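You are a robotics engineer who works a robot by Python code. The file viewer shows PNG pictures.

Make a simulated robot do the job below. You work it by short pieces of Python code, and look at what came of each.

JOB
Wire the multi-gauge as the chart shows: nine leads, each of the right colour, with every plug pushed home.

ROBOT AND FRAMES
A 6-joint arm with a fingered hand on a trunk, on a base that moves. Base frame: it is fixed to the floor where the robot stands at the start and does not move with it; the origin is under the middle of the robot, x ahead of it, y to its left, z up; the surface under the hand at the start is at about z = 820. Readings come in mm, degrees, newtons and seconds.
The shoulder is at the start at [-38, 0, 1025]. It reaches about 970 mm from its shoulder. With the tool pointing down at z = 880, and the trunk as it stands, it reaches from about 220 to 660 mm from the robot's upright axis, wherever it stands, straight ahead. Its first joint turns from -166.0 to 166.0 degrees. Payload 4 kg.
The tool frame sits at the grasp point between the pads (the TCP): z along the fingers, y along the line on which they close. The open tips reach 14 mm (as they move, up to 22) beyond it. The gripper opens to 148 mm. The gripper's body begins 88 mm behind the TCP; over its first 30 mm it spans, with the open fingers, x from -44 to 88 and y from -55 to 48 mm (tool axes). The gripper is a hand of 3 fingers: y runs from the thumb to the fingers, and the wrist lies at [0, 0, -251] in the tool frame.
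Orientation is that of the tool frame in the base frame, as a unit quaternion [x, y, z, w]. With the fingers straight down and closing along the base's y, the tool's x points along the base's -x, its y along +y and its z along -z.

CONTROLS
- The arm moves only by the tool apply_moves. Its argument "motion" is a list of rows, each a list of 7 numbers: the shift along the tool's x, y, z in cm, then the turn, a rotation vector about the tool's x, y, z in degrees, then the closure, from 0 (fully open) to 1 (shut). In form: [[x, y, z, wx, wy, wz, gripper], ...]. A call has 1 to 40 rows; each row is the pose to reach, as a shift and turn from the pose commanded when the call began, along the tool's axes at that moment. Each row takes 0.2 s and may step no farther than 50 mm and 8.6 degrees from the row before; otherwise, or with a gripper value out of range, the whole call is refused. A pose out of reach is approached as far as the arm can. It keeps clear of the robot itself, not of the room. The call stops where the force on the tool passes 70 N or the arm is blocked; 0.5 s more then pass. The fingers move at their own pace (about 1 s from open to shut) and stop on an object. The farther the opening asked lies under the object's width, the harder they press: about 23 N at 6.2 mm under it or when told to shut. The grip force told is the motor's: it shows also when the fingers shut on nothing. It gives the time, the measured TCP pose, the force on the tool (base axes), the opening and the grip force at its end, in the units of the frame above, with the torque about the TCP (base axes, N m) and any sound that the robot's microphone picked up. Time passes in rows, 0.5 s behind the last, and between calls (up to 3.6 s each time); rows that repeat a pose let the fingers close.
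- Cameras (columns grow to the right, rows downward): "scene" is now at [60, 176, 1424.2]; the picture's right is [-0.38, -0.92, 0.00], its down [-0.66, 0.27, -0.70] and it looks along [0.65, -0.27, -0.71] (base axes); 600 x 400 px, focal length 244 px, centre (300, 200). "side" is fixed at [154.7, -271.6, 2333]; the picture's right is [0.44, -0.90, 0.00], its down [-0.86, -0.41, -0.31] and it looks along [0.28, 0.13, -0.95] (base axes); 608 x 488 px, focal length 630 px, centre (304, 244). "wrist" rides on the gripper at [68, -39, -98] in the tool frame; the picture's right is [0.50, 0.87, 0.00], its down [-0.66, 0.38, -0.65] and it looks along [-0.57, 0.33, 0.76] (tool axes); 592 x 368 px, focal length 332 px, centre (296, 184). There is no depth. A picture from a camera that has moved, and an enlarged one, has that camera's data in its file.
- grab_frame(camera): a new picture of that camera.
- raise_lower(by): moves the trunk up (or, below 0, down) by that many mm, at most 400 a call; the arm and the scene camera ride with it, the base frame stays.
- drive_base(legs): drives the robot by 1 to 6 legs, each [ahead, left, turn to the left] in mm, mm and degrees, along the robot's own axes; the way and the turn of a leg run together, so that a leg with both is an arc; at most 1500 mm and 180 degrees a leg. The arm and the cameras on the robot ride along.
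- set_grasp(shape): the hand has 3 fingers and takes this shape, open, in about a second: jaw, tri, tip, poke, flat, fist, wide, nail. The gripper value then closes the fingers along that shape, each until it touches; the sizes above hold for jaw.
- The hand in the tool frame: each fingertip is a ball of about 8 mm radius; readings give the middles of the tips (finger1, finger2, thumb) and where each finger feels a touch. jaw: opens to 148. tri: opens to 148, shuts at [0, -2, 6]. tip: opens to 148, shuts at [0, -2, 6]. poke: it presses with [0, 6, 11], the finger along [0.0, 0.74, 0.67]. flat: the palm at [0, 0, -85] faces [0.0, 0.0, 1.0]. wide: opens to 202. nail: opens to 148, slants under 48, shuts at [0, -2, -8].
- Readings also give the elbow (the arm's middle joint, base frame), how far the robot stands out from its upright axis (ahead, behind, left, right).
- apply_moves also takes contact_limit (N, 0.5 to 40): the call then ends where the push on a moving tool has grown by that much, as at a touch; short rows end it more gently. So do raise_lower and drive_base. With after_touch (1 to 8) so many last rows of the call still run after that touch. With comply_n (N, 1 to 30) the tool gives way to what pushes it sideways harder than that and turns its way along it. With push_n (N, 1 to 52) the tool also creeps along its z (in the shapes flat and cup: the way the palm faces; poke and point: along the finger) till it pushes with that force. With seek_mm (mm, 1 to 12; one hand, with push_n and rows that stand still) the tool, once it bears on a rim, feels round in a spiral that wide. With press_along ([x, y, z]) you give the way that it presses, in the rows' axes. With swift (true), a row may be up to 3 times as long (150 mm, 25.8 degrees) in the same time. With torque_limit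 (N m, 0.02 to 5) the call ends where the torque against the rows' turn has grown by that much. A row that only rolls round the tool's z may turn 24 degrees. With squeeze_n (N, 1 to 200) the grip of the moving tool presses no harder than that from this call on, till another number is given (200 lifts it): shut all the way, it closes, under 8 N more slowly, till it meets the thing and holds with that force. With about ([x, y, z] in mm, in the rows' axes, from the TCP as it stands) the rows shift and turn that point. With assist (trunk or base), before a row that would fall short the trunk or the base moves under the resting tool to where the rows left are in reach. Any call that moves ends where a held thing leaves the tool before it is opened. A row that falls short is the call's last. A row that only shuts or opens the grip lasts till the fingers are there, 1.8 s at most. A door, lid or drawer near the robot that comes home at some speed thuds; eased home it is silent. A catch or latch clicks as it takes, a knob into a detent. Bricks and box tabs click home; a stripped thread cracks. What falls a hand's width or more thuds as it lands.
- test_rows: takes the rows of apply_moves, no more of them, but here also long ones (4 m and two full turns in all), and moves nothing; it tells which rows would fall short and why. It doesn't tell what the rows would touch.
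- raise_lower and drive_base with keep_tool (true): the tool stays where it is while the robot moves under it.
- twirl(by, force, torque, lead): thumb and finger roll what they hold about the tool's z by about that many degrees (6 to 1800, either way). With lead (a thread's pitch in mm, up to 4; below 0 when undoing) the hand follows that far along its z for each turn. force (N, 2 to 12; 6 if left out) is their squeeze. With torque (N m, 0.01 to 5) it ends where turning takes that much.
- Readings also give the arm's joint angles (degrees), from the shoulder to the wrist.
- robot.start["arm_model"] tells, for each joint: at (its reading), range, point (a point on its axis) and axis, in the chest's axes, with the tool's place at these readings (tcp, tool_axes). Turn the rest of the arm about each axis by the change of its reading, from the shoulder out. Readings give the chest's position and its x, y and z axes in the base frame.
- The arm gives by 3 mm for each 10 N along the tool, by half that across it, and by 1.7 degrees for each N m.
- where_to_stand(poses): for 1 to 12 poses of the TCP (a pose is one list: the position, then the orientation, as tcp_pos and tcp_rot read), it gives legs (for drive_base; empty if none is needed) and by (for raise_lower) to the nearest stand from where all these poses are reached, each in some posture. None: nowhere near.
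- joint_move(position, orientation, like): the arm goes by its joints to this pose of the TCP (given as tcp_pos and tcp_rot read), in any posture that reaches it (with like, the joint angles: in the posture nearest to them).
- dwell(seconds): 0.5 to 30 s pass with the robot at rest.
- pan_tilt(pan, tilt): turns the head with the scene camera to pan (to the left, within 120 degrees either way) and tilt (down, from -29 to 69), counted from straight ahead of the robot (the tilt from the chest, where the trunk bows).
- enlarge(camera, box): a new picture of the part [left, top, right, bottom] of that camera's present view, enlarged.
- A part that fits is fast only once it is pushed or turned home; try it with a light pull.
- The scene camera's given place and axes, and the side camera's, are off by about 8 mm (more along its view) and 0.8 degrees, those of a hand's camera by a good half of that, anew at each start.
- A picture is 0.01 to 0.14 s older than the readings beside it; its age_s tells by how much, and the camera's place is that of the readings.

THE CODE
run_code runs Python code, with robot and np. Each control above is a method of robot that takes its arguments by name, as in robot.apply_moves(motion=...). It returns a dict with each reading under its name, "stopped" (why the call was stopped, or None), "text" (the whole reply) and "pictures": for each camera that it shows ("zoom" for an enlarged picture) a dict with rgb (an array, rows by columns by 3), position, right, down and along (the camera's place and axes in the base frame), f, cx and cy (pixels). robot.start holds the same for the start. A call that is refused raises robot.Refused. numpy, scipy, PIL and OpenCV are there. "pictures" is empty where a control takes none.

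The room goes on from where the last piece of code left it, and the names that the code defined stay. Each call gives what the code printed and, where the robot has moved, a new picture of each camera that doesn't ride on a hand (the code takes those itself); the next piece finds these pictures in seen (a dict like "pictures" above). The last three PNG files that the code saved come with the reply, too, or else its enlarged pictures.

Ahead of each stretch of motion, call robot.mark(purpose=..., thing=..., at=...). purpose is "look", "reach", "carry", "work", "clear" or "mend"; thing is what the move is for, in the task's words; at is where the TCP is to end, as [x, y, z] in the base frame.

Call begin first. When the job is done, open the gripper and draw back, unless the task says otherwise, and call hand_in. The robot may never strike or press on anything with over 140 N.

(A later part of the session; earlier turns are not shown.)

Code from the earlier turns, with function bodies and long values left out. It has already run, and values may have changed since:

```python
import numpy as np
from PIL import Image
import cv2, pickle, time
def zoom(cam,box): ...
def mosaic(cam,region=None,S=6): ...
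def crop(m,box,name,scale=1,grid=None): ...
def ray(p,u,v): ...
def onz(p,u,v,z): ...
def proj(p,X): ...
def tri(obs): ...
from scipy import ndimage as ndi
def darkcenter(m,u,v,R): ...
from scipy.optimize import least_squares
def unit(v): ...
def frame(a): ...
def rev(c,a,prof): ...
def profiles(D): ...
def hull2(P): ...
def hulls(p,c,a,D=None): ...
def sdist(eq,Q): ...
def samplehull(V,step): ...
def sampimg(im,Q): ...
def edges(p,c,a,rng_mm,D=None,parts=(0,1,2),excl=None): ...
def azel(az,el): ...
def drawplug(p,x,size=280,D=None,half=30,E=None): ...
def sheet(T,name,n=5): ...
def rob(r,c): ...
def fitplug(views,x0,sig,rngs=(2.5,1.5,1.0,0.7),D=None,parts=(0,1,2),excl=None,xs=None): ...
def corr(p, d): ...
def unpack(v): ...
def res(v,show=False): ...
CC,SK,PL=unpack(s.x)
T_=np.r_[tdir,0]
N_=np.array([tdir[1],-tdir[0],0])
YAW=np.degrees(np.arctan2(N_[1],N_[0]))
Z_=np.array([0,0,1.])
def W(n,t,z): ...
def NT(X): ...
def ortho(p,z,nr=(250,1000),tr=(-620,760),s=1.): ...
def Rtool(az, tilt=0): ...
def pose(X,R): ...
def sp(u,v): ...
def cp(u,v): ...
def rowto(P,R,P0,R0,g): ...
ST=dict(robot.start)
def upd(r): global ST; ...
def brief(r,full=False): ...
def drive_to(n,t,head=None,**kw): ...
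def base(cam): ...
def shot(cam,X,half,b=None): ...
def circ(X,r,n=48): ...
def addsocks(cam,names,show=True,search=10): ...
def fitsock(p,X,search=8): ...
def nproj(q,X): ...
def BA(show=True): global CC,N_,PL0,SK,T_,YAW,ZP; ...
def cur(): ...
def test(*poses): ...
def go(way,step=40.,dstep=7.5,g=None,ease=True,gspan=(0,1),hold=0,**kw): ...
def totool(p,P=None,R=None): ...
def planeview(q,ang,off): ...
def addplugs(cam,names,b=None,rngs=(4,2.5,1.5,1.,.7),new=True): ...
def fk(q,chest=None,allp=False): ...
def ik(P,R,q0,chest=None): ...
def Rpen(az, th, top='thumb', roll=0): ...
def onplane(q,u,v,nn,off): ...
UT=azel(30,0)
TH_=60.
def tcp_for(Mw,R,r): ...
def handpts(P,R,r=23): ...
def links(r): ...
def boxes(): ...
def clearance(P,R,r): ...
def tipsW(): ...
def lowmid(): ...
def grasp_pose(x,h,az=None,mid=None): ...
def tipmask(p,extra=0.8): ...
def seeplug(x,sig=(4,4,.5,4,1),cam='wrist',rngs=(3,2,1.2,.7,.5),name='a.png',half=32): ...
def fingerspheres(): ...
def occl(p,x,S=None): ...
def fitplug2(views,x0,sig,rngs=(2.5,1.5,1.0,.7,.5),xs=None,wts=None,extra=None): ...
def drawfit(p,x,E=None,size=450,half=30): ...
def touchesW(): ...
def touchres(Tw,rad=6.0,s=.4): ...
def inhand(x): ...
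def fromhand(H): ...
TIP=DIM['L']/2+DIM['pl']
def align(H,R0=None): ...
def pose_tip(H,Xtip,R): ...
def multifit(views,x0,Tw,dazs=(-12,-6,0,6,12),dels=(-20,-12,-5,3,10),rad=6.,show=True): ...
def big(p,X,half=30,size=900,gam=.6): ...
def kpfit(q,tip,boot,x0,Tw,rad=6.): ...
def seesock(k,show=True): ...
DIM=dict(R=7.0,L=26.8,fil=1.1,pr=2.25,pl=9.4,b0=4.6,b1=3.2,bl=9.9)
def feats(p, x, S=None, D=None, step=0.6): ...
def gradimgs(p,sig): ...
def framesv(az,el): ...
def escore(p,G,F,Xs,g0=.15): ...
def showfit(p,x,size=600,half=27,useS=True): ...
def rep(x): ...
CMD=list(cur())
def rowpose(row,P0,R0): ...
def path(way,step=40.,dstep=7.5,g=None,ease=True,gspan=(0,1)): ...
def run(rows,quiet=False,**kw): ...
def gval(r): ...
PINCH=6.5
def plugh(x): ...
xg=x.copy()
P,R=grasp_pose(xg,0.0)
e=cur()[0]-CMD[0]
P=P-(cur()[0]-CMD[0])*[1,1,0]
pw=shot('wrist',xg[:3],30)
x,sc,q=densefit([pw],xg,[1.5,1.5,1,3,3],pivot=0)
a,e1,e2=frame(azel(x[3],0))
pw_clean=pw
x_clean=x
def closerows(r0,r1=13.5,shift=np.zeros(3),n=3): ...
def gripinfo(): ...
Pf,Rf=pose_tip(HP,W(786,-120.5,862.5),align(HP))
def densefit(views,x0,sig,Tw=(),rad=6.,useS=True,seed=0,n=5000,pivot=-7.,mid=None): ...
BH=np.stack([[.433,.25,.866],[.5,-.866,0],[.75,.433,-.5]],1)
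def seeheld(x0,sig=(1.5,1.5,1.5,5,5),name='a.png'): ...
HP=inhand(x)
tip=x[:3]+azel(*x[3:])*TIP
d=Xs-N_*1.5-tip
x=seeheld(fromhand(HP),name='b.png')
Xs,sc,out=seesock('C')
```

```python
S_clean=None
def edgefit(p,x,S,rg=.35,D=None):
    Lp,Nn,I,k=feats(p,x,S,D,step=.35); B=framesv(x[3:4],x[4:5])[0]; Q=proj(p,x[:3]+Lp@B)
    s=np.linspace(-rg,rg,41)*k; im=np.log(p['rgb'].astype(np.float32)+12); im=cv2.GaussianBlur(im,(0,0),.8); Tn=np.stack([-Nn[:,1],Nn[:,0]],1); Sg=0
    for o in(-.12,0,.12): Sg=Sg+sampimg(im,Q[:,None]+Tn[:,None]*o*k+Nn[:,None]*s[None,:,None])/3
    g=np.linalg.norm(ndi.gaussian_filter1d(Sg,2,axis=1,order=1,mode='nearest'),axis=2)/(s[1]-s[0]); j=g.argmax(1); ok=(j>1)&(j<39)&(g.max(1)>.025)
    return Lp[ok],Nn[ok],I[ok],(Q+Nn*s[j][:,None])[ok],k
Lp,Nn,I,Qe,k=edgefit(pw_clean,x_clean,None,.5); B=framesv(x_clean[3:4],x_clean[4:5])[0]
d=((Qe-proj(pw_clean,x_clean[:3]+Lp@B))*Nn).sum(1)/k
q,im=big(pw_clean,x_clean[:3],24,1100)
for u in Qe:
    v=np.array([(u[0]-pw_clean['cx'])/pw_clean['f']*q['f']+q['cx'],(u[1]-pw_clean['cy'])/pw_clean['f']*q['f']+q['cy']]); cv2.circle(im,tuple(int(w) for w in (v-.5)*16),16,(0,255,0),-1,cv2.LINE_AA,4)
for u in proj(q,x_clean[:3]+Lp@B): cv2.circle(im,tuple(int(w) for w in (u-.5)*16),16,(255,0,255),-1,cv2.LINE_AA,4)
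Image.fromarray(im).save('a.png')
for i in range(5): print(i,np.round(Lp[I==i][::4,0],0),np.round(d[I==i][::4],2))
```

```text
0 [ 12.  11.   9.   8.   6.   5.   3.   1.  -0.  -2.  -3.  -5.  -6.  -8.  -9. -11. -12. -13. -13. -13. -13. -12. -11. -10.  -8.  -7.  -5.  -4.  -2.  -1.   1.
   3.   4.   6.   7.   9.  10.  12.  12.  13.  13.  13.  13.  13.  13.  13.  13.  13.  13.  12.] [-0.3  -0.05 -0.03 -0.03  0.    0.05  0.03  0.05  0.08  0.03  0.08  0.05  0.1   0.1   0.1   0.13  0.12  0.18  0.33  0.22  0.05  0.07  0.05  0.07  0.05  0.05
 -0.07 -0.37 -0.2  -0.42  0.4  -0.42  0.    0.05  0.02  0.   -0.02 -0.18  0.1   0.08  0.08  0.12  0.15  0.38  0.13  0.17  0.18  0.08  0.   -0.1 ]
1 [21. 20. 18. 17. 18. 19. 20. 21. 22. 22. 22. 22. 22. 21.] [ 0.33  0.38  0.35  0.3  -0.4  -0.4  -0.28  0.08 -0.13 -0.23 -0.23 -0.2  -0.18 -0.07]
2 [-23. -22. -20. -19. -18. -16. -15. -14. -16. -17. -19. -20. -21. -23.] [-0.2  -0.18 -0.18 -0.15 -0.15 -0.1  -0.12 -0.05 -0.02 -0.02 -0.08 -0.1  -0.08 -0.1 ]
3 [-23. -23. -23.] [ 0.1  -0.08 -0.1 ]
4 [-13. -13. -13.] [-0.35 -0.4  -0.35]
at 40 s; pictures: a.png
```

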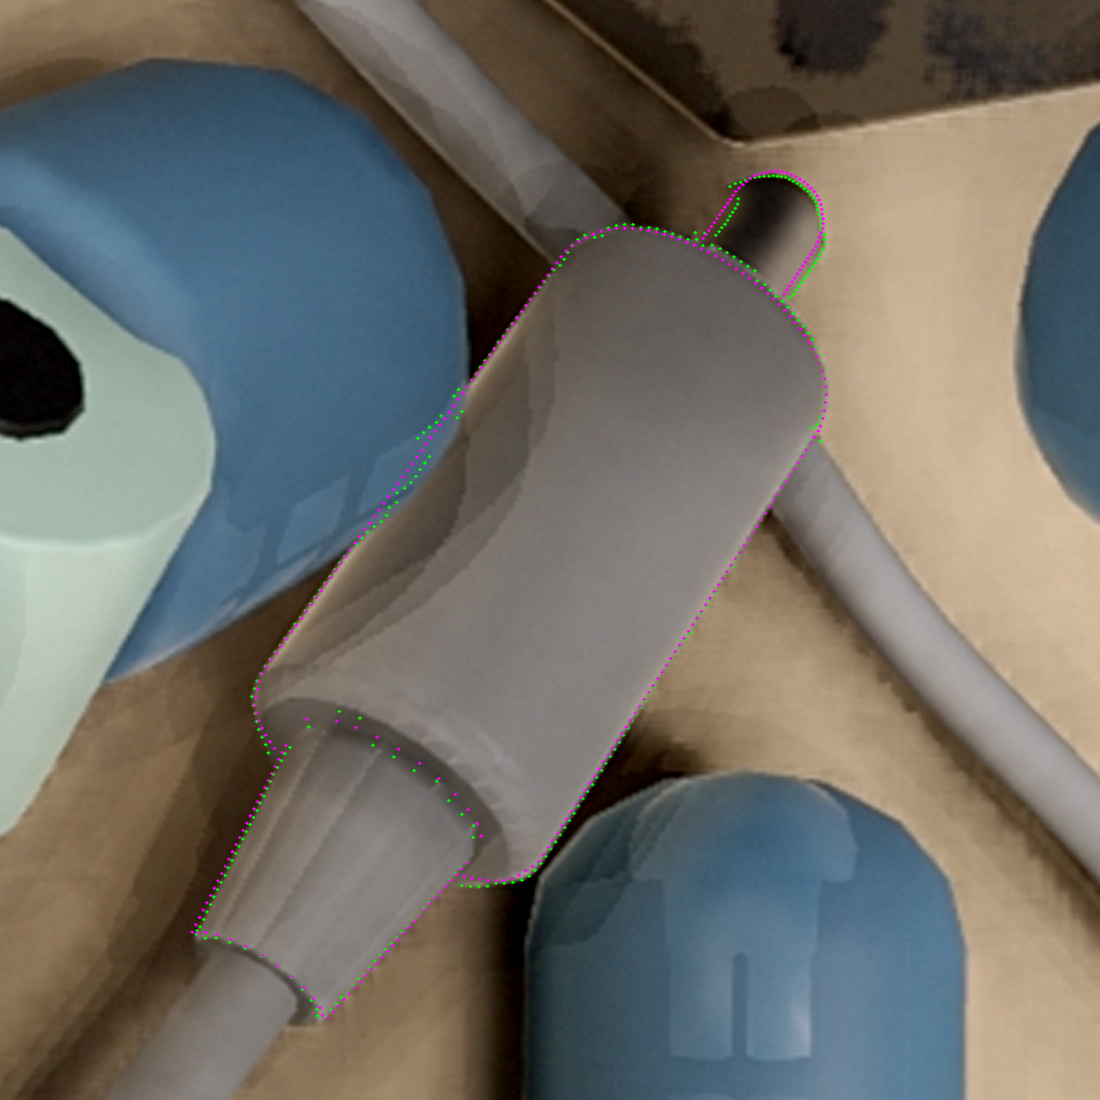

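```python
def profiles(D):
    R,L,f=D['R'],D['L'],D['fil']
    q=[(f*np.sin(t),R-f+f*np.cos(t)) for t in np.linspace(0,np.pi/2,4)]
    body=[(L/2-f+s,r) for s,r in q]+[(-L/2+f-s,r) for s,r in q]
    pr=D['pr']; pf=min(D.get('pf',pr),pr-.05); pin=[(L/2,pr)]+[(L/2+D['pl']-pf+pf*np.sin(t),pr-pf+pf*np.cos(t)) for t in np.linspace(0,np.pi/2,5)]
    boot=[(-L/2,D['b0']),(-L/2-D['bl'],D['b1'])]
    return body,pin,boot
def edgeres(p,x,E,D):
    Lp,Nn,I,Qe,k=E; H=hulls(p,x[:3],azel(*x[3:]),D); r=[]
    for i in range(3):
        if (I==i).any(): r.append(sdist(H[i][1],Qe[I==i])/k)
    a=azel(*x[3:])
    for i,sa,rr in((3,-D['L']/2-D['bl'],D['b1']+D.get('d3',0)),(4,-D['L']/2,D['b0']+D.get('d4',0))):
        if (I==i).any(): r.append(sdist(hull2(proj(p,rev(x[:3],a,[(sa,rr)])))[1],Qe[I==i])/k)
    return np.concatenate(r)
D=dict(DIM,pr=2.5,pf=2.2,pl=9.0,fil=1.,L=27.,b0=4.5,b1=3.05,d3=0.,d4=0.); xc=x_clean.copy(); keys=['L','fil','pr','pf','pl','b0','b1','bl','d3','d4']
for it in range(3):
    E=edgefit(pw_clean,xc,None,.4,D); v0=np.r_[xc,[D[k] for k in keys]]
    def res(dv):
        v=v0+dv; DD=dict(D); DD.update(zip(keys,v[5:])); return np.r_[rob(edgeres(pw_clean,v[:5],E,DD)/.05,1),dv/np.r_[2,2,2,4,4,np.full(len(keys),.3)],(v[5]-26.9)/.15,(v[9]-9.3)/.2]
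    s=least_squares(lambda u:res(u-1),np.ones(len(v0)),diff_step=1e-3); v=v0+s.x-1; xc=v[:5]; D.update(zip(keys,map(float,v[5:])))
    print(rep(xc),{k:round(D[k],2) for k in keys},np.median(np.abs(edgeres(pw_clean,xc,E,D))).round(3))
DIM=D; TIP=DIM['L']/2+DIM['pl']
def polish(p,x,S,extra=None,rgs=(.4,.3,.25)):
    for rg in rgs:
        E=edgefit(p,x,S,rg); x0=x.copy()
        def res(d): return np.r_[rob(edgeres(p,x0+d,E,DIM)/.05,1.2)*.4,d/[3,3,3,8,8],extra(x0+d) if extra else []]
        s=least_squares(lambda u:res(u-1),np.ones(5),diff_step=1e-3); x=x0+s.x-1
    r=edgeres(p,x,E,DIM); return x,round(float(np.median(np.abs(r))),3),len(r),np.sqrt(np.diag(np.linalg.inv(s.jac.T@s.jac)))
pw=shot('wrist',x[:3]+N_*2,26); S=fingerspheres(); v=unit(x[:3]-pw['position'])
for dd in(-2,0,2,4):
    xs=x+np.r_[v*dd,0,0]; xs,sc,q=densefit([pw],xs,[.5,.5,.5,3,3]); y,m,n,sdv=polish(pw,xs,S); print(dd,rep(xs),sc,'|',rep(y),m,n,sdv)
```

```text
c [ 766.41 -138.38  829.7 ] az -17.8 el 1.9 tip [ 788.11 -145.34  830.43] {'L': 27.16, 'fil': 1.02, 'pr': 2.65, 'pf': 2.55, 'pl': 9.32, 'b0': 4.49, 'b1': 3.0, 'bl': 10.06, 'd3': -0.19, 'd4': -0.37} 0.027
c [ 766.53 -138.51  829.56] az -19.0 el 0.0 tip [ 788.09 -145.92  829.58] {'L': 27.0, 'fil': 0.64, 'pr': 2.68, 'pf': 2.29, 'pl': 9.75, 'b0': 4.54, 'b1': 2.96, 'bl': 10.68, 'd3': -0.11, 'd4': -0.48} 0.026
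c [ 766.48 -138.47  829.6 ] az -18.3 el 1.0 tip [ 788.12 -145.64  830.01] {'L': 27.01, 'fil': 0.77, 'pr': 2.66, 'pf': 2.48, 'pl': 9.59, 'b0': 4.51, 'b1': 2.99, 'bl': 10.37, 'd3': -0.17, 'd4': 0.5} 0.027
-2 c [ 766.46 -119.87  865.65] az -1.1 el -3.1 tip [ 789.53 -120.29  864.41] 71.8 | c [ 767.55 -121.09  864.03] az 0.3 el -1.2 tip [ 790.64 -120.96  863.53] 0.043 207 [0.1  0.17 0.21 0.16 0.2 ]
0 c [ 767.1  -120.5   864.74] az -0.4 el -2.3 tip [ 790.18 -120.65  863.83] 74.3 | c [ 767.56 -121.1   864.02] az 0.3 el -1.2 tip [ 790.66 -120.98  863.52] 0.039 208 [0.1  0.17 0.21 0.16 0.2 ]
2 c [ 767.76 -121.4   863.56] az 0.4 el -1.1 tip [ 790.86 -121.23  863.13] 69.9 | c [ 767.63 -121.18  863.9 ] az 0.4 el -1.1 tip [ 790.72 -121.02  863.44] 0.043 210 [0.1  0.17 0.2  0.16 0.2 ]
4 c [ 768.44 -122.15  862.48] az 1.4 el 0.1 tip [ 791.53 -121.59  862.51] 61.9 | c [ 767.6  -121.16  863.94] az 0.4 el -1.1 tip [ 790.7  -121.    863.48] 0.039 206 [0.1  0.17 0.21 0.16 0.2 ]
at 40 s; pictures: 405_zoom.png
```

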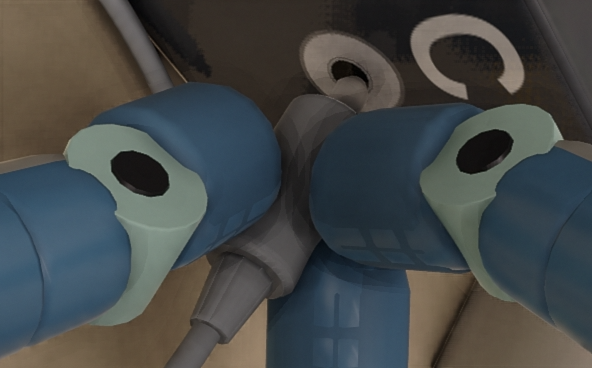

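```python
DIM.update(L=27.,fil=.9,pr=2.6,pf=2.45,pl=9.4,b0=4.5,b1=3.0,bl=10.1,d3=-.17,d4=-.4); TIP=DIM['L']/2+DIM['pl']
def ringedges(p,X,S,xp=None,rg=1.2):
    out=[]; im=cv2.GaussianBlur(p['rgb'].astype(np.float32).mean(2),(0,0),1.); th=np.linspace(0,2*np.pi,90,endpoint=False); U=np.outer(np.cos(th),T_)+np.outer(np.sin(th),Z_)
    Hs=hulls(p,xp[:3],azel(*xp[3:])) if xp is not None else []; k=p['f']/((X-p['position'])@p['along'])
    for j,(r0,dn,sg) in enumerate(RINGS):
        rs=np.arange(r0-rg,r0+rg,.03); Pw=X+N_*dn+U[:,None]*rs[None,:,None]; Q=proj(p,Pw); g=np.gradient(ndi.gaussian_filter1d(sampimg(im,Q),2,axis=1),axis=1)*sg
        i=g.argmax(1); Pe=Pw[np.arange(len(th)),i]; Qe=proj(p,Pe); ok=(i>2)&(i<len(rs)-3)&(g.max(1)>.3*np.percentile(g.max(1),80))
        d=Pe-p['position']; dep=np.linalg.norm(d,axis=1); d/=dep[:,None]; C=S[:,:3]-p['position']; s=d@C.T
        ok&=~(((S[:,3]+.5)**2>((C**2).sum(1)-s**2))&(s<dep[:,None])).any(1)
        for V,e in Hs: ok&=sdist(e,Qe)>.5*k
        h,w=p['rgb'].shape[:2]; ok&=(Qe[:,0]>3)&(Qe[:,1]>3)&(Qe[:,0]<w-3)&(Qe[:,1]<h-3)
        out.append((p['position'],d[ok],r0,dn))
    return out
RINGS=[(3.24,0.,1),(8.28,.4,-1)]
def panelfit(names,xp=None,d0=None,sig=(1.5,1.5,1.5),show=True):
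    # how far the sockets seem shifted (n,t,z) from their mapped places in the present hand camera view
    b=base('wrist'); S=fingerspheres(); ps={k:shot('wrist',SK[k],15,b) for k in names}; ps={k:p for k,p in ps.items() if p is not None}; d=np.zeros(3) if d0 is None else np.array(d0,float)
    if d0 is None:
        c=[(fitsock(p,SK[k],5)[:2],k) for k,p in ps.items()]; (X,sc),k=max(c,key=lambda v:v[0][1]); d=NT(X-SK[k])
    for rg in(1.2,.7,.5):
        E={k:ringedges(p,SK[k]+W(*d),S,xp,rg) for k,p in ps.items()}
        def parts(v):
            o={}
            for k,e in E.items():
                X=SK[k]+W(*v); o[k]=[np.linalg.norm(c+dd*(((X+N_*dn-c)@N_)/(dd@N_))[:,None]-X-N_*dn,axis=1)-r0 for c,dd,r0,dn in e]
            return o
        s=least_squares(lambda v:np.r_[rob(np.concatenate([r for e in parts(v-5).values() for r in e])/.06,1.2)*.25,(v-5)/sig],d+5,diff_step=1e-3); d=s.x-5
    if show: print(' panel shift',d,'sd',np.sqrt(np.diag(np.linalg.inv(s.jac.T@s.jac))),{k:[(int((np.abs(r)<.12).sum()),len(r),round(float(np.median(r)),2) if len(r) else None) for r in e] for k,e in parts(d).items()})
    return d
for nm in(['C'],['B'],['B','C'],['B','C','TEMP']): d=panelfit(nm,y)
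xs,sc,q=densefit([pw],y,[.5,.5,.5,3,3]); y,m,n,sdv=polish(pw,xs,S); print(rep(y),m,n)
print('to go',NT(SK['C']+W(*d)-y[:3]-azel(*y[3:])*TIP))
Image.fromarray(base('wrist')['rgb']).save('w.png')
```

```text
panel shift [-0.62 -0.49 -0.04] sd [0.38 0.28 0.43] {'C': [(53, 55, 0.04), (63, 65, -0.02)]}
 panel shift [-0.68 -0.57  0.1 ] sd [0.28 0.09 0.32] {'B': [(86, 90, 0.01), (85, 90, 0.01)]}
 panel shift [-0.43 -0.64 -0.23] sd [0.11 0.06 0.13] {'B': [(85, 90, 0.01), (83, 90, 0.01)], 'C': [(52, 55, 0.04), (61, 65, 0.01)]}
 panel shift [-0.37 -0.67 -0.32] sd [0.03 0.03 0.04] {'B': [(86, 90, 0.02), (81, 90, 0.04)], 'C': [(52, 55, 0.04), (64, 65, 0.01)], 'TEMP': [(22, 90, 0.09), (24, 66, 0.04)]}
c [ 767.38 -120.94  864.27] az 0.8 el -0.6 tip [ 790.28 -120.63  864.03] 0.049 209
to go [ 1.22  0.01 -2.4 ]
at 40 s; pictures: w.png
```

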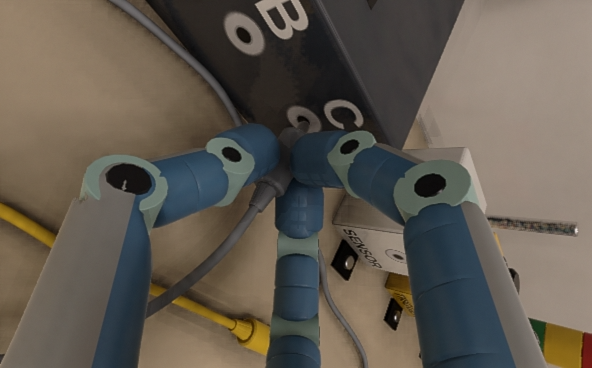

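```python
def held(x0,sig=(1.2,1.2,1.2,4,4),name='a.png'):
    pw=shot('wrist',x0[:3]+azel(*x0[3:])*2,26); S=fingerspheres()
    xs,sc,q=densefit([pw],x0,sig); y,m,n,sdv=polish(pw,xs,S,extra=lambda v:(v-xs)/[1.5,1.5,1.5,3,3]); H=inhand(y)
    print(' plug',rep(y),'sc',sc,'res',m,n,'in hand',H[0]@BH,np.degrees(H[1]@BH)[1:])
    if name: Image.fromarray(showfit(pw,y,700)).save(name)
    return y
def togo(k,y,d): 
    v=NT(SK[k]+W(*d)-y[:3]-azel(*y[3:])*TIP); print(' to go',v); return v
HP=inhand(y); P,R=CMD
rows=[rowto(P+W(s,0,z),R,P,R,1.) for s,z in((0,-1.2),(.3,-2.3),(1.2,-2.3),(2.2,-2.3),(3.2,-2.3),(4.2,-2.3),(5.2,-2.3))]
r=run(rows,contact_limit=2.5); gripinfo()
y=held(fromhand(HP)); d=panelfit(['B','C'],y,d); v=togo('C',y,d)
```

```text
t 41.8 ntz [ 762.43 -118.77  870.6 ] err [-0.   -1.24  0.45] [ 0.15 -0.13 -0.35] F [-1.35  0.51  0.7 ] gap 11.7 gf 6.2 stop stopped in row 7: the force on the tool changed by as much as was aske 
 tips(fw,left,up) [[4.6, 0.0, 4.2], [2.6, -13.1, -4.8], [2.1, 10.8, -8.7]] sep 23.9 touch [None, [2.6, -7.2, -8.2], [2.0, 6.0, -10.4]] gf 6.2
 plug c [ 769.08 -119.81  862.08] az 0.4 el 2.1 tip [ 791.97 -119.67  862.92] sc 67.5 res 0.059 202 in hand [ 7.11 -0.72 -8.18] [3.23 4.94]
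 panel shift [-1.14 -0.4   0.12] sd [0.12 0.06 0.14] {'B': [(85, 90, 0.01), (82, 90, 0.04)], 'C': [(20, 23, 0.01), (37, 56, -0.07)]}
 to go [-1.24 -0.69 -0.85]
at 42 s; pictures: scene, side, a.png
```

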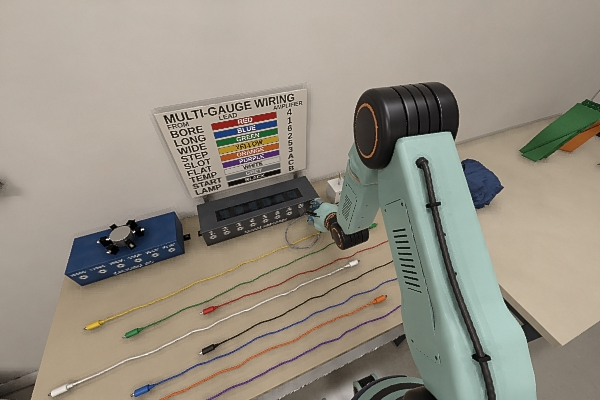

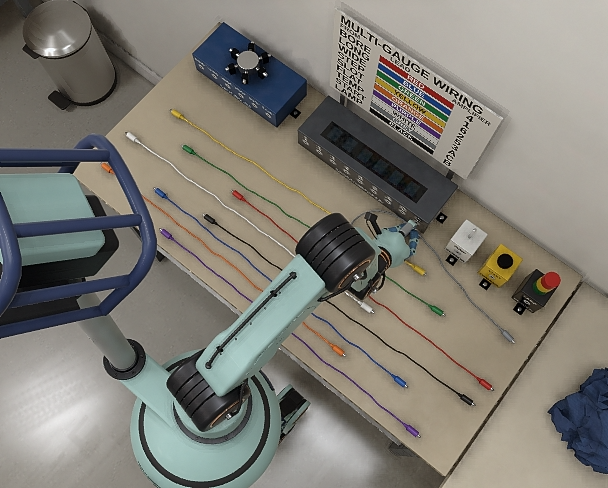

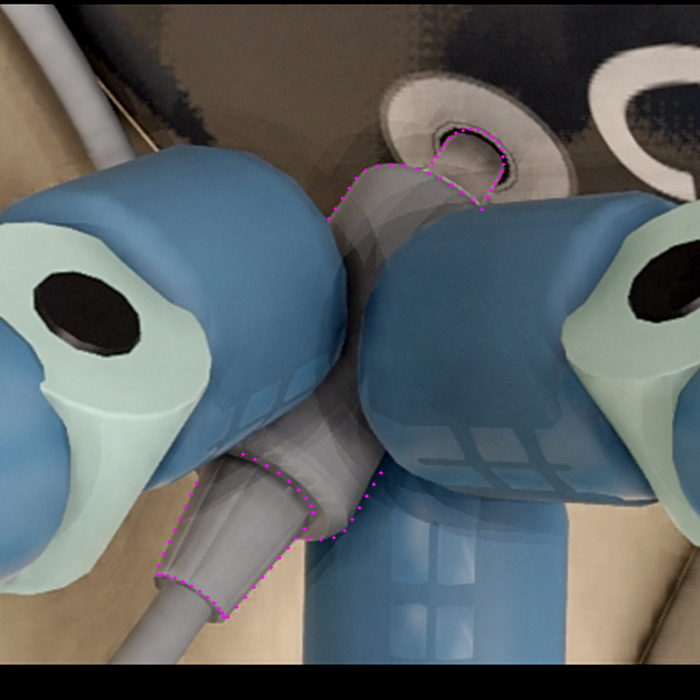

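```python
HP=inhand(y); P,R=CMD
rows=[rowto(P+W(s,0,0),R,P,R,1.) for s in np.arange(1,6.1,1)]
r=run(rows,contact_limit=3.5); gripinfo(); print(r['text'][-300:])
y=held(fromhand(HP)); d=panelfit(['B'],y,d); v=togo('C',y,d)
```

```text
t 43.2 ntz [ 764.98 -118.29  871.1 ] err [-0.   -0.76  0.95] [ 0.15 -0.13 -0.35] F [-2.33 -0.12  0.3 ] gap 10.7 gf 10.2 stop stopped in row 5: the force on the tool changed by as much as was aske 
 tips(fw,left,up) [[2.8, 0.0, 2.3], [2.6, -13.1, -4.8], [2.5, 10.0, -8.0]] sep 23.1 touch [[7.4, -1.7, -4.0], [2.9, -6.8, -7.6], [1.9, 5.9, -9.0]] gf 10.2
sition: [135.4, -60.3, 1128.4]
chest axes: [[0.9661, -0.2215, -0.1323], [0.2235, 0.9747, 0.0], [0.1289, -0.0295, 0.9912]]
head pan, tilt: [-22.6, 45.3]
stopped in row 5: the force on the tool changed by as much as was asked; the commanded pose now lies on the row's line, as far along as the tool got
 plug c [ 771.68 -119.74  862.47] az 0.2 el 4.0 tip [ 794.53 -119.66  864.07] sc 57.9 res 0.062 190 in hand [ 7.18 -1.12 -8.28] [3.06 6.82]
 panel shift [-0.39 -0.3   1.7 ] sd [0.33 0.11 0.38] {'B': [(68, 86, 0.01), (64, 89, 0.03)]}
 to go [-3.05 -0.6  -0.42]
at 43 s; pictures: scene, side, a.png
```

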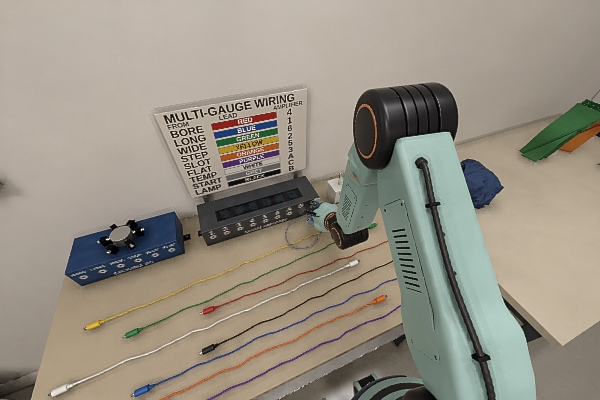

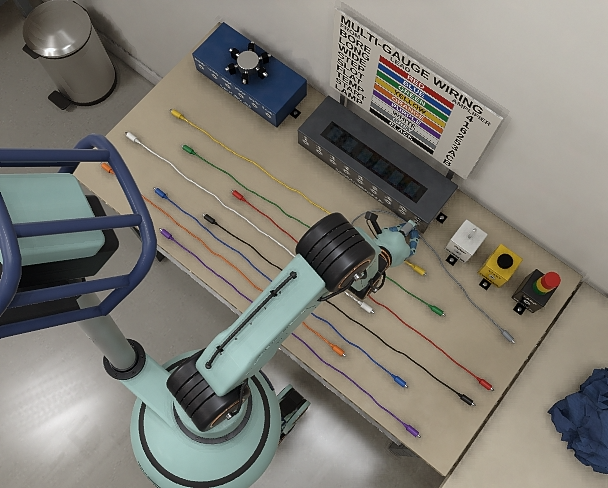

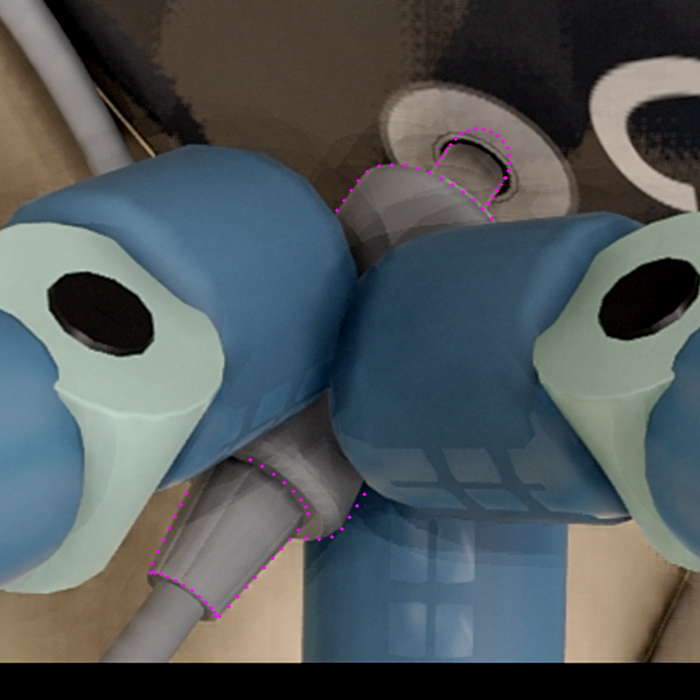

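```python
HP=inhand(y); P,R=CMD
rows=[rowto(P+W(s,0,min(s,2)*.3),R,P,R,1.) for s in np.arange(1.5,10.6,1.5)]
r=run(rows,contact_limit=7); gripinfo(); print(r['text'][-300:])
y=held(fromhand(HP),sig=(2,1.5,1.5,4,4)); d=panelfit(['B'],y,d); v=togo('C',y,d)
```

```text
t 44.9 ntz [ 766.94 -119.69  870.6 ] err [ 0.   -2.16 -0.15] [ 0.14  0.21 -0.27] F [-3.27  0.39  0.9 ] gap 11.0 gf 10.1 stop stopped in row 6: the force on the tool changed by as much as was aske 
 tips(fw,left,up) [[1.4, 1.4, 2.9], [2.6, -11.9, -5.9], [1.7, 10.4, -7.8]] sep 22.4 touch [None, [3.2, -6.0, -8.3], [1.8, 5.7, -8.7]] gf 10.1
sition: [135.3, -60.3, 1128.4]
chest axes: [[0.9662, -0.2215, -0.1322], [0.2235, 0.9747, 0.0], [0.1288, -0.0295, 0.9912]]
head pan, tilt: [-22.6, 45.3]
stopped in row 6: the force on the tool changed by as much as was asked; the commanded pose now lies on the row's line, as far along as the tool got
 plug c [ 771.74 -119.4   861.55] az 2.9 el 7.7 tip [ 794.4  -118.23  864.6 ] sc 48.8 res 0.06 171 in hand [ 5.27  0.51 -8.78] [ 5.68 10.76]
 panel shift [-1.73  0.42  1.49] sd [0.58 0.2  0.67] {'B': [(28, 70, 0.02), (27, 73, 0.07)]}
 to go [-4.27 -1.31 -1.15]
at 45 s; pictures: scene, side, a.png
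```

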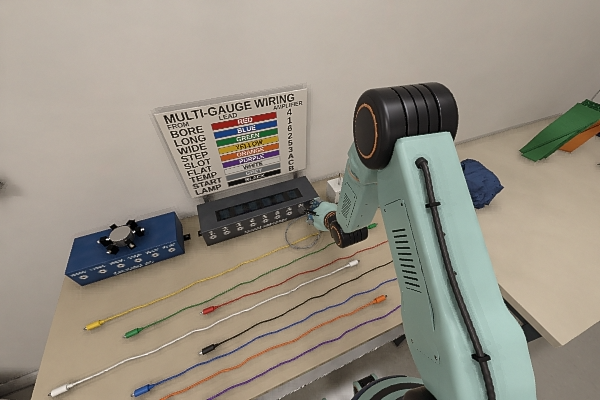

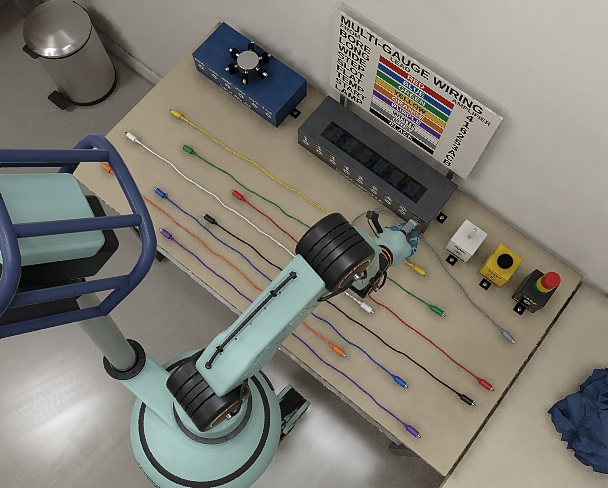

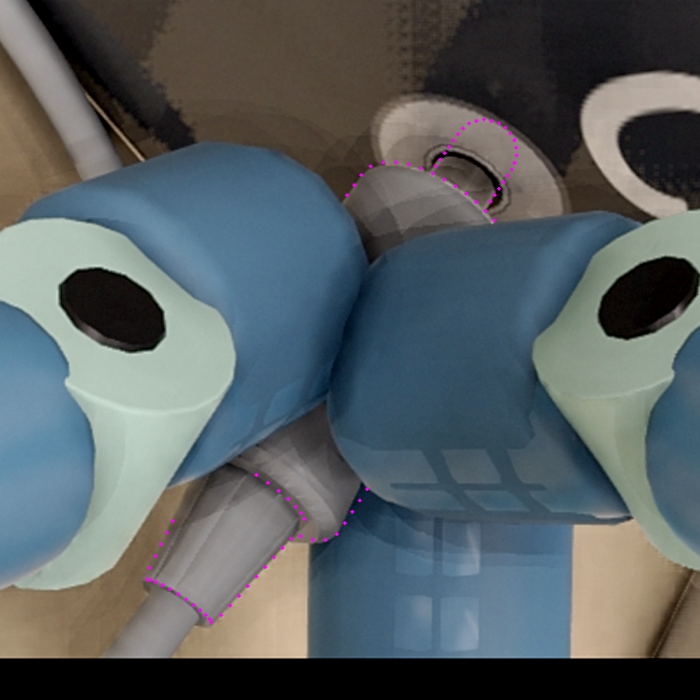

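```python
HP=inhand(y); P,R=CMD
rows=[rowto(P+W(0,.5,1.4),R,P,R,1.),rowto(P+W(0.5,1.,2.8),R,P,R,1.)]
r=run(rows); gripinfo()
y=held(fromhand(HP),sig=(2,1.5,1.5,4,5),name='a.png'); d=panelfit(['B'],y); v=togo('C',y,d)
```

```text
t 45.9 ntz [ 766.38 -118.59  873.7 ] err [-1.06 -2.06  0.15] [ 0.18 -0.03  0.05] F [-3.03 -1.1   0.  ] gap 10.5 gf 9.0 stop  
 tips(fw,left,up) [[1.5, 0.2, 1.2], [2.6, -11.9, -5.9], [1.7, 10.4, -7.8]] sep 22.4 touch [None, [2.9, -6.7, -8.3], [1.9, 5.2, -8.7]] gf 9.0
 plug c [ 773.04 -119.44  862.96] az 0.8 el 2.8 tip [ 795.91 -119.1   864.08] sc 47.2 res 0.059 159 in hand [  7.23  -0.59 -10.38] [3.32 5.7 ]
 panel shift [-0.72 -0.01  1.17] sd [0.27 0.1  0.33] {'B': [(87, 90, 0.01), (89, 90, 0.01)]}
 to go [-4.77 -0.86 -0.95]
at 46 s; pictures: scene, side, a.png
```

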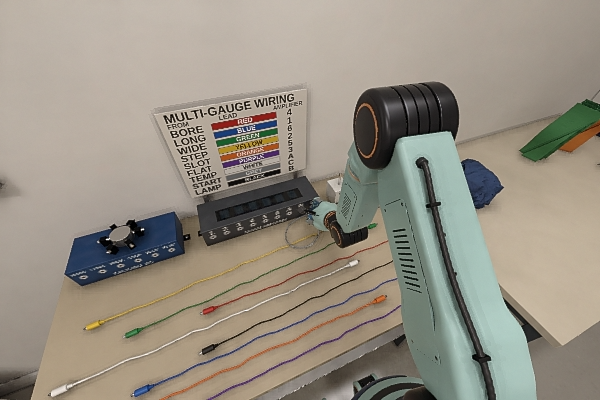

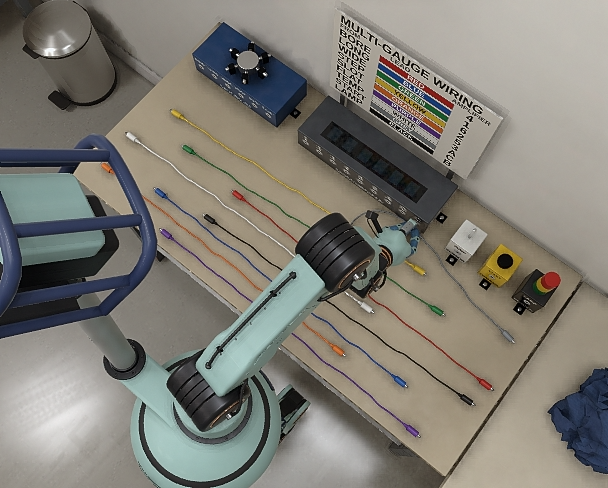

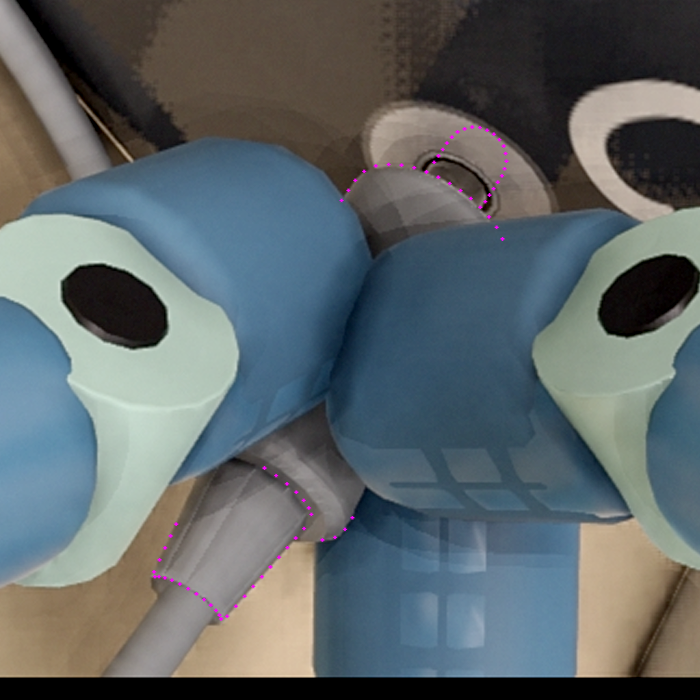

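```python
HP=inhand(y); P,R=CMD
rows=[rowto(P+W(s,0,min(s,3)*.3),R,P,R,1.) for s in np.arange(1.5,10.6,1.5)]
r=run(rows+[rows[-1]],contact_limit=10); gripinfo(); print(r['text'][-300:])
y=held(fromhand(HP),sig=(2.5,1.5,1.5,4,4)); d=panelfit(['B'],y); v=togo('C',y,d)
```

```text
t 48.0 ntz [ 777.13 -118.5   874.7 ] err [-0.81 -1.97  0.25] [ 0.08 -0.07 -0.  ] F [-3.6  -1.74  2.9 ] gap 2.0 gf 10.2 stop  
 tips(fw,left,up) [[6.4, 0.5, 1.6], [4.2, -10.5, -5.4], [2.7, 7.1, -6.5]] sep 17.6 touch [None, [8.7, -6.9, -8.9], None] gf 10.2
 -230.0]
trunk travel left (down, up): [-275.0, 42.0]
robot x, y, heading: [190.1, -71.6, -12.9]
stands out: [595.0, 278.0, 357.0, 260.0]
chest position: [135.0, -59.5, 1129.2]
chest axes: [[0.9661, -0.2216, -0.1321], [0.2236, 0.9747, 0.0001], [0.1288, -0.0296, 0.9912]]
head pan, tilt: [-22.6, 45.3]
 plug c [ 781.1  -115.95  859.23] az -1.7 el -4.9 tip [ 803.9  -116.64  857.26] sc 18.7 res 0.133 114 in hand [  4.62   2.72 -15.26] [ 0.79 -2.03]
 panel shift [-0.07 -0.05  1.25] sd [0.23 0.1  0.33] {'B': [(86, 90, 0.01), (86, 90, 0.01)]}
 to go [-12.11  -3.37   5.94]
at 48 s; pictures: scene, side, a.png
```

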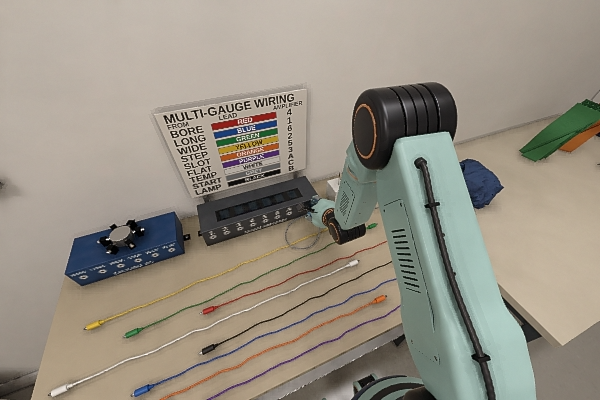

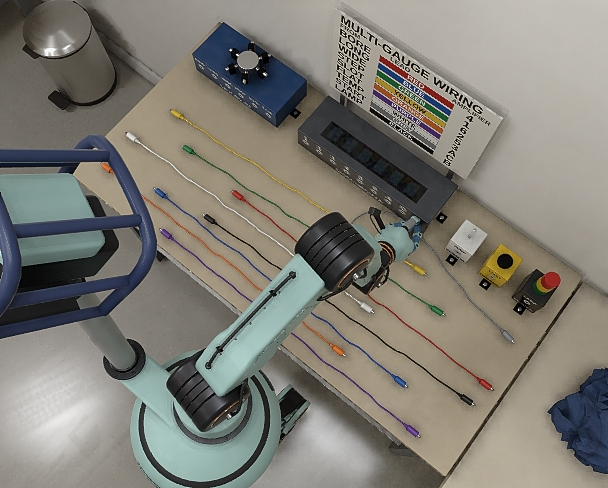

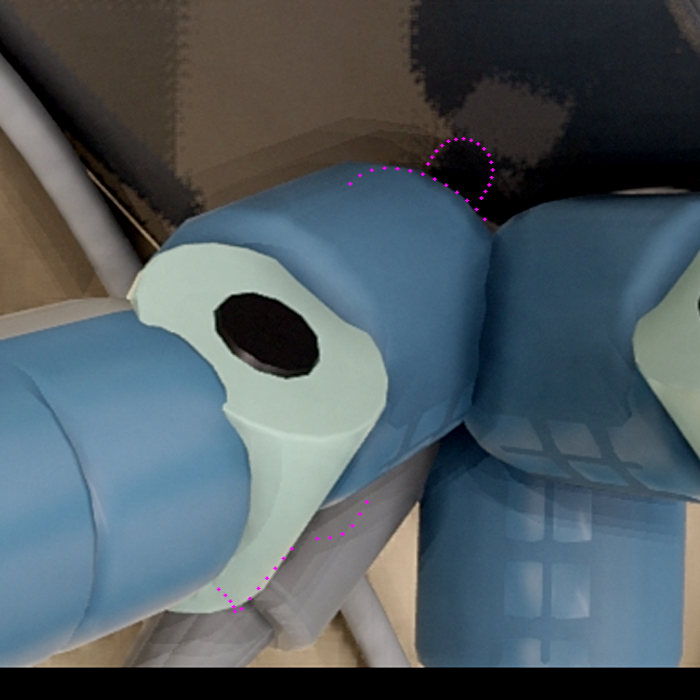

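```python
robot.mark(purpose='mend',thing='grey lead, plug half in amplifier C',at=list(map(float,CMD[0]-N_*16)))
P,R=CMD
rows=[rowto(P+W(-1,0,3),R,P,R,1.),rowto(P+W(-5,0,5),R,P,R,1.),rowto(P+W(-13,0,5),R,P,R,gval(14)),rowto(P+W(-17,0,4),R,P,R,gval(19.5))]
r=run(rows); gripinfo()
x0=np.r_[SK['C']-N_*17-Z_*3,YAW,10]
y=held(x0,sig=(2.5,2.5,3,7,8)); d=panelfit(['B'],y); v=togo('C',y,d)
Image.fromarray(base('wrist')['rgb']).save('w.png')
```

```text
t 49.3 ntz [ 761.06 -118.16  878.5 ] err [ 0.11 -1.63  0.05] [ 0.18 -0.03  0.05] F [ 0.04 -0.61  0.  ] gap 20.9 gf 0.0 stop  
 tips(fw,left,up) [[15.0, -0.2, 13.8], [0.5, -17.5, -12.1], [0.5, 17.6, -10.7]] sep 35.0 touch [] gf 0.0
 plug c [ 773.36 -119.57  859.8 ] az -0.1 el 7.9 tip [ 796.04 -119.61  862.96] sc 82.6 res 0.053 282 in hand [ 13.3   -0.91 -18.04] [ 2.34 10.79]
 panel shift [-0.29 -0.34  0.11] sd [0.27 0.09 0.33] {'B': [(86, 90, 0.01), (88, 90, -0.0)]}
 to go [-4.47 -0.68 -0.89]
at 49 s; pictures: scene, side, a.png, w.png
```

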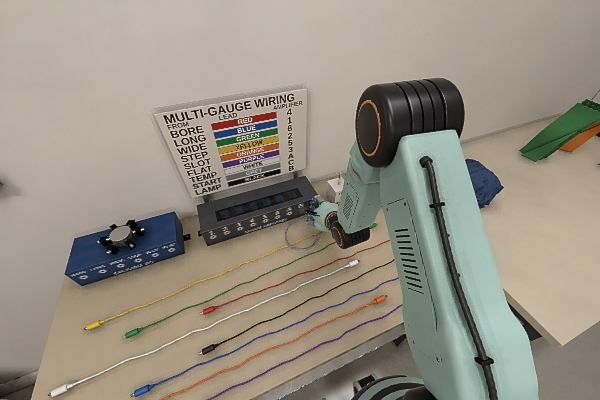

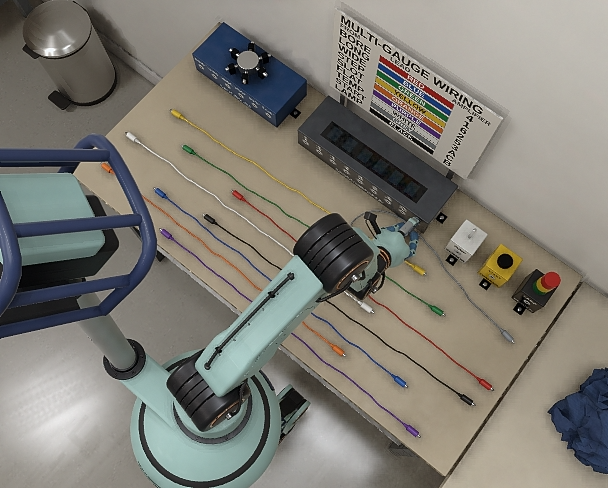

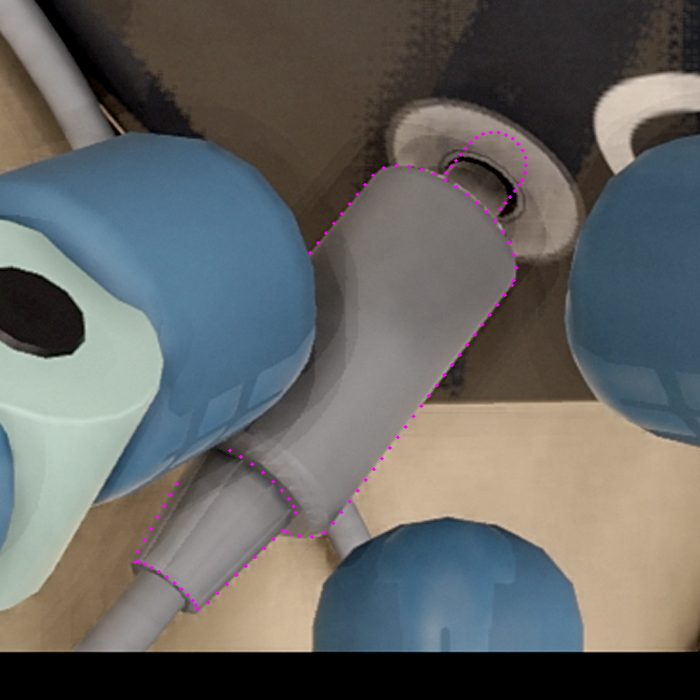

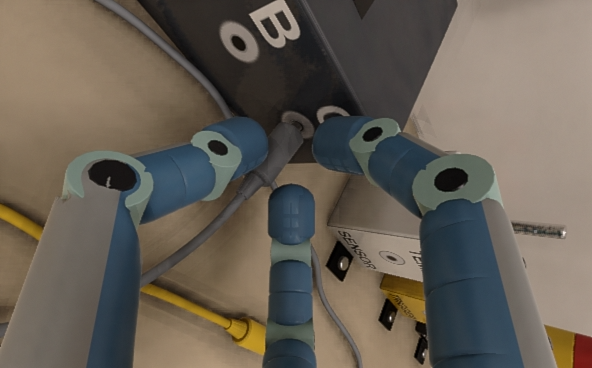

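```python
P,R=CMD; Rc=Rpen(YAW,TH_,'f1')
r=go([(P+W(0,-1.3,-12.4),Rc)],step=4.5,ease=False)
r=run([[0,0,0,0,0,0,1.]]*3,squeeze_n=20); gripinfo()
y=held(y,sig=(1.5,1.5,2,4,6)); d=panelfit(['B'],y); v=togo('C',y,d)
```

```text
t 50.4 ntz [ 762.09 -119.56  865.4 ] err [ 1.15 -1.73 -0.65] [ 0.18 -0.01  0.05] F [ 0.02 -0.1   0.8 ] gap 21.3 gf 0.1 stop  
t 51.7 ntz [ 762.75 -119.31  866.1 ] err [ 1.81 -1.48  0.05] [ 0.12 -0.14  0.02] F [ 0.13 -0.59  3.6 ] gap 10.8 gf 18.1 stop  
 tips(fw,left,up) [[8.4, 0.2, 4.3], [1.6, -13.4, -8.6], [1.2, 11.0, -8.2]] sep 24.5 touch [[14.6, -1.9, -1.7], [2.1, -8.4, -9.0], [1.2, 5.0, -8.0]] gf 18.1
 plug c [ 773.   -119.2   862.25] az -0.1 el 6.7 tip [ 795.75 -119.25  864.92] sc 56.0 res 0.054 176 in hand [10.24  0.1  -3.88] [-0.14  6.55]
 panel shift [-0.35 -0.01  2.  ] sd [0.3  0.08 0.29] {'B': [(86, 90, 0.01), (87, 90, 0.01)]}
 to go [-4.24 -0.72 -0.97]
at 52 s; pictures: scene, side, a.png
```

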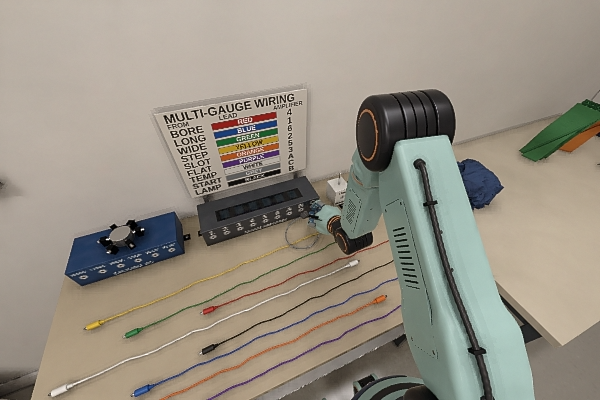

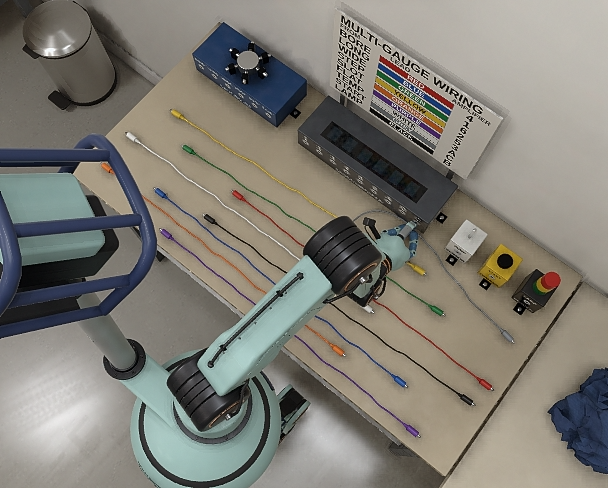

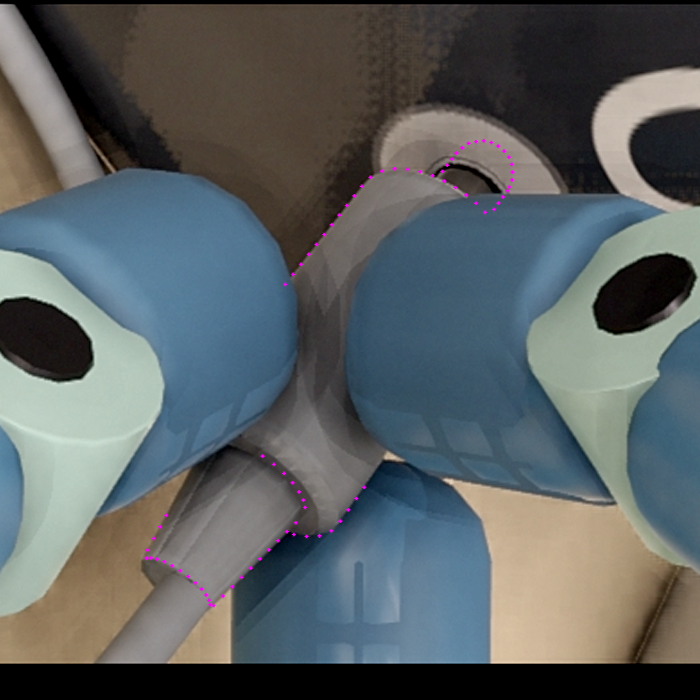

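```python
HP=inhand(y); P,R=CMD
robot.mark(purpose='work',thing='grey lead, plug into amplifier C',at=list(map(float,cur()[0]+N_*6+Z_*3)))
rows=[rowto(P+W(s,0,z),R,P,R,1.) for s,z in((0,1.5),(0.5,3),(2,3.2),(3.5,3.2),(5,3.2),(6.5,3.2),(8,3.2),(9.5,3.2))]
r=run(rows,contact_limit=18); gripinfo(); print(r['text'][-200:])
y=held(fromhand(HP),sig=(2.5,1.5,2,4,6)); d=panelfit(['B'],y); v=togo('C',y,d)
```

```text
t 53.8 ntz [ 768.22 -118.99  869.9 ] err [-2.22 -1.16  0.65] [ 0.18 -0.01  0.05] F [-9.23 -0.46  6.2 ] gap 10.9 gf 20.4 stop  
 tips(fw,left,up) [[4.6, 0.3, 1.8], [1.2, -12.2, -9.6], [0.5, 10.8, -7.8]] sep 23.0 touch [[10.0, -0.3, -3.8], [1.5, -7.2, -10.4], [1.8, 6.6, -8.5]] gf 20.4

stands out: [584.0, 279.0, 358.0, 260.0]
chest position: [132.8, -60.9, 1129.4]
chest axes: [[0.9663, -0.2216, -0.1313], [0.2236, 0.9747, 0.0], [0.128, -0.0293, 0.9913]]
head pan, tilt: [-22.6, 45.3]
 plug c [ 774.47 -116.48  867.56] az 5.7 el 16.8 tip [ 796.28 -114.29  874.18] sc 45.5 res 0.078 166 in hand [ 6.25  2.5  -2.35] [ 5.49 16.55]
 panel shift [-0.34 -0.64  0.19] sd [0.28 0.08 0.3 ] {'B': [(86, 90, 0.01), (88, 90, 0.01)]}
 to go [ -4.76  -6.31 -12.04]
at 54 s; pictures: scene, side, a.png
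```

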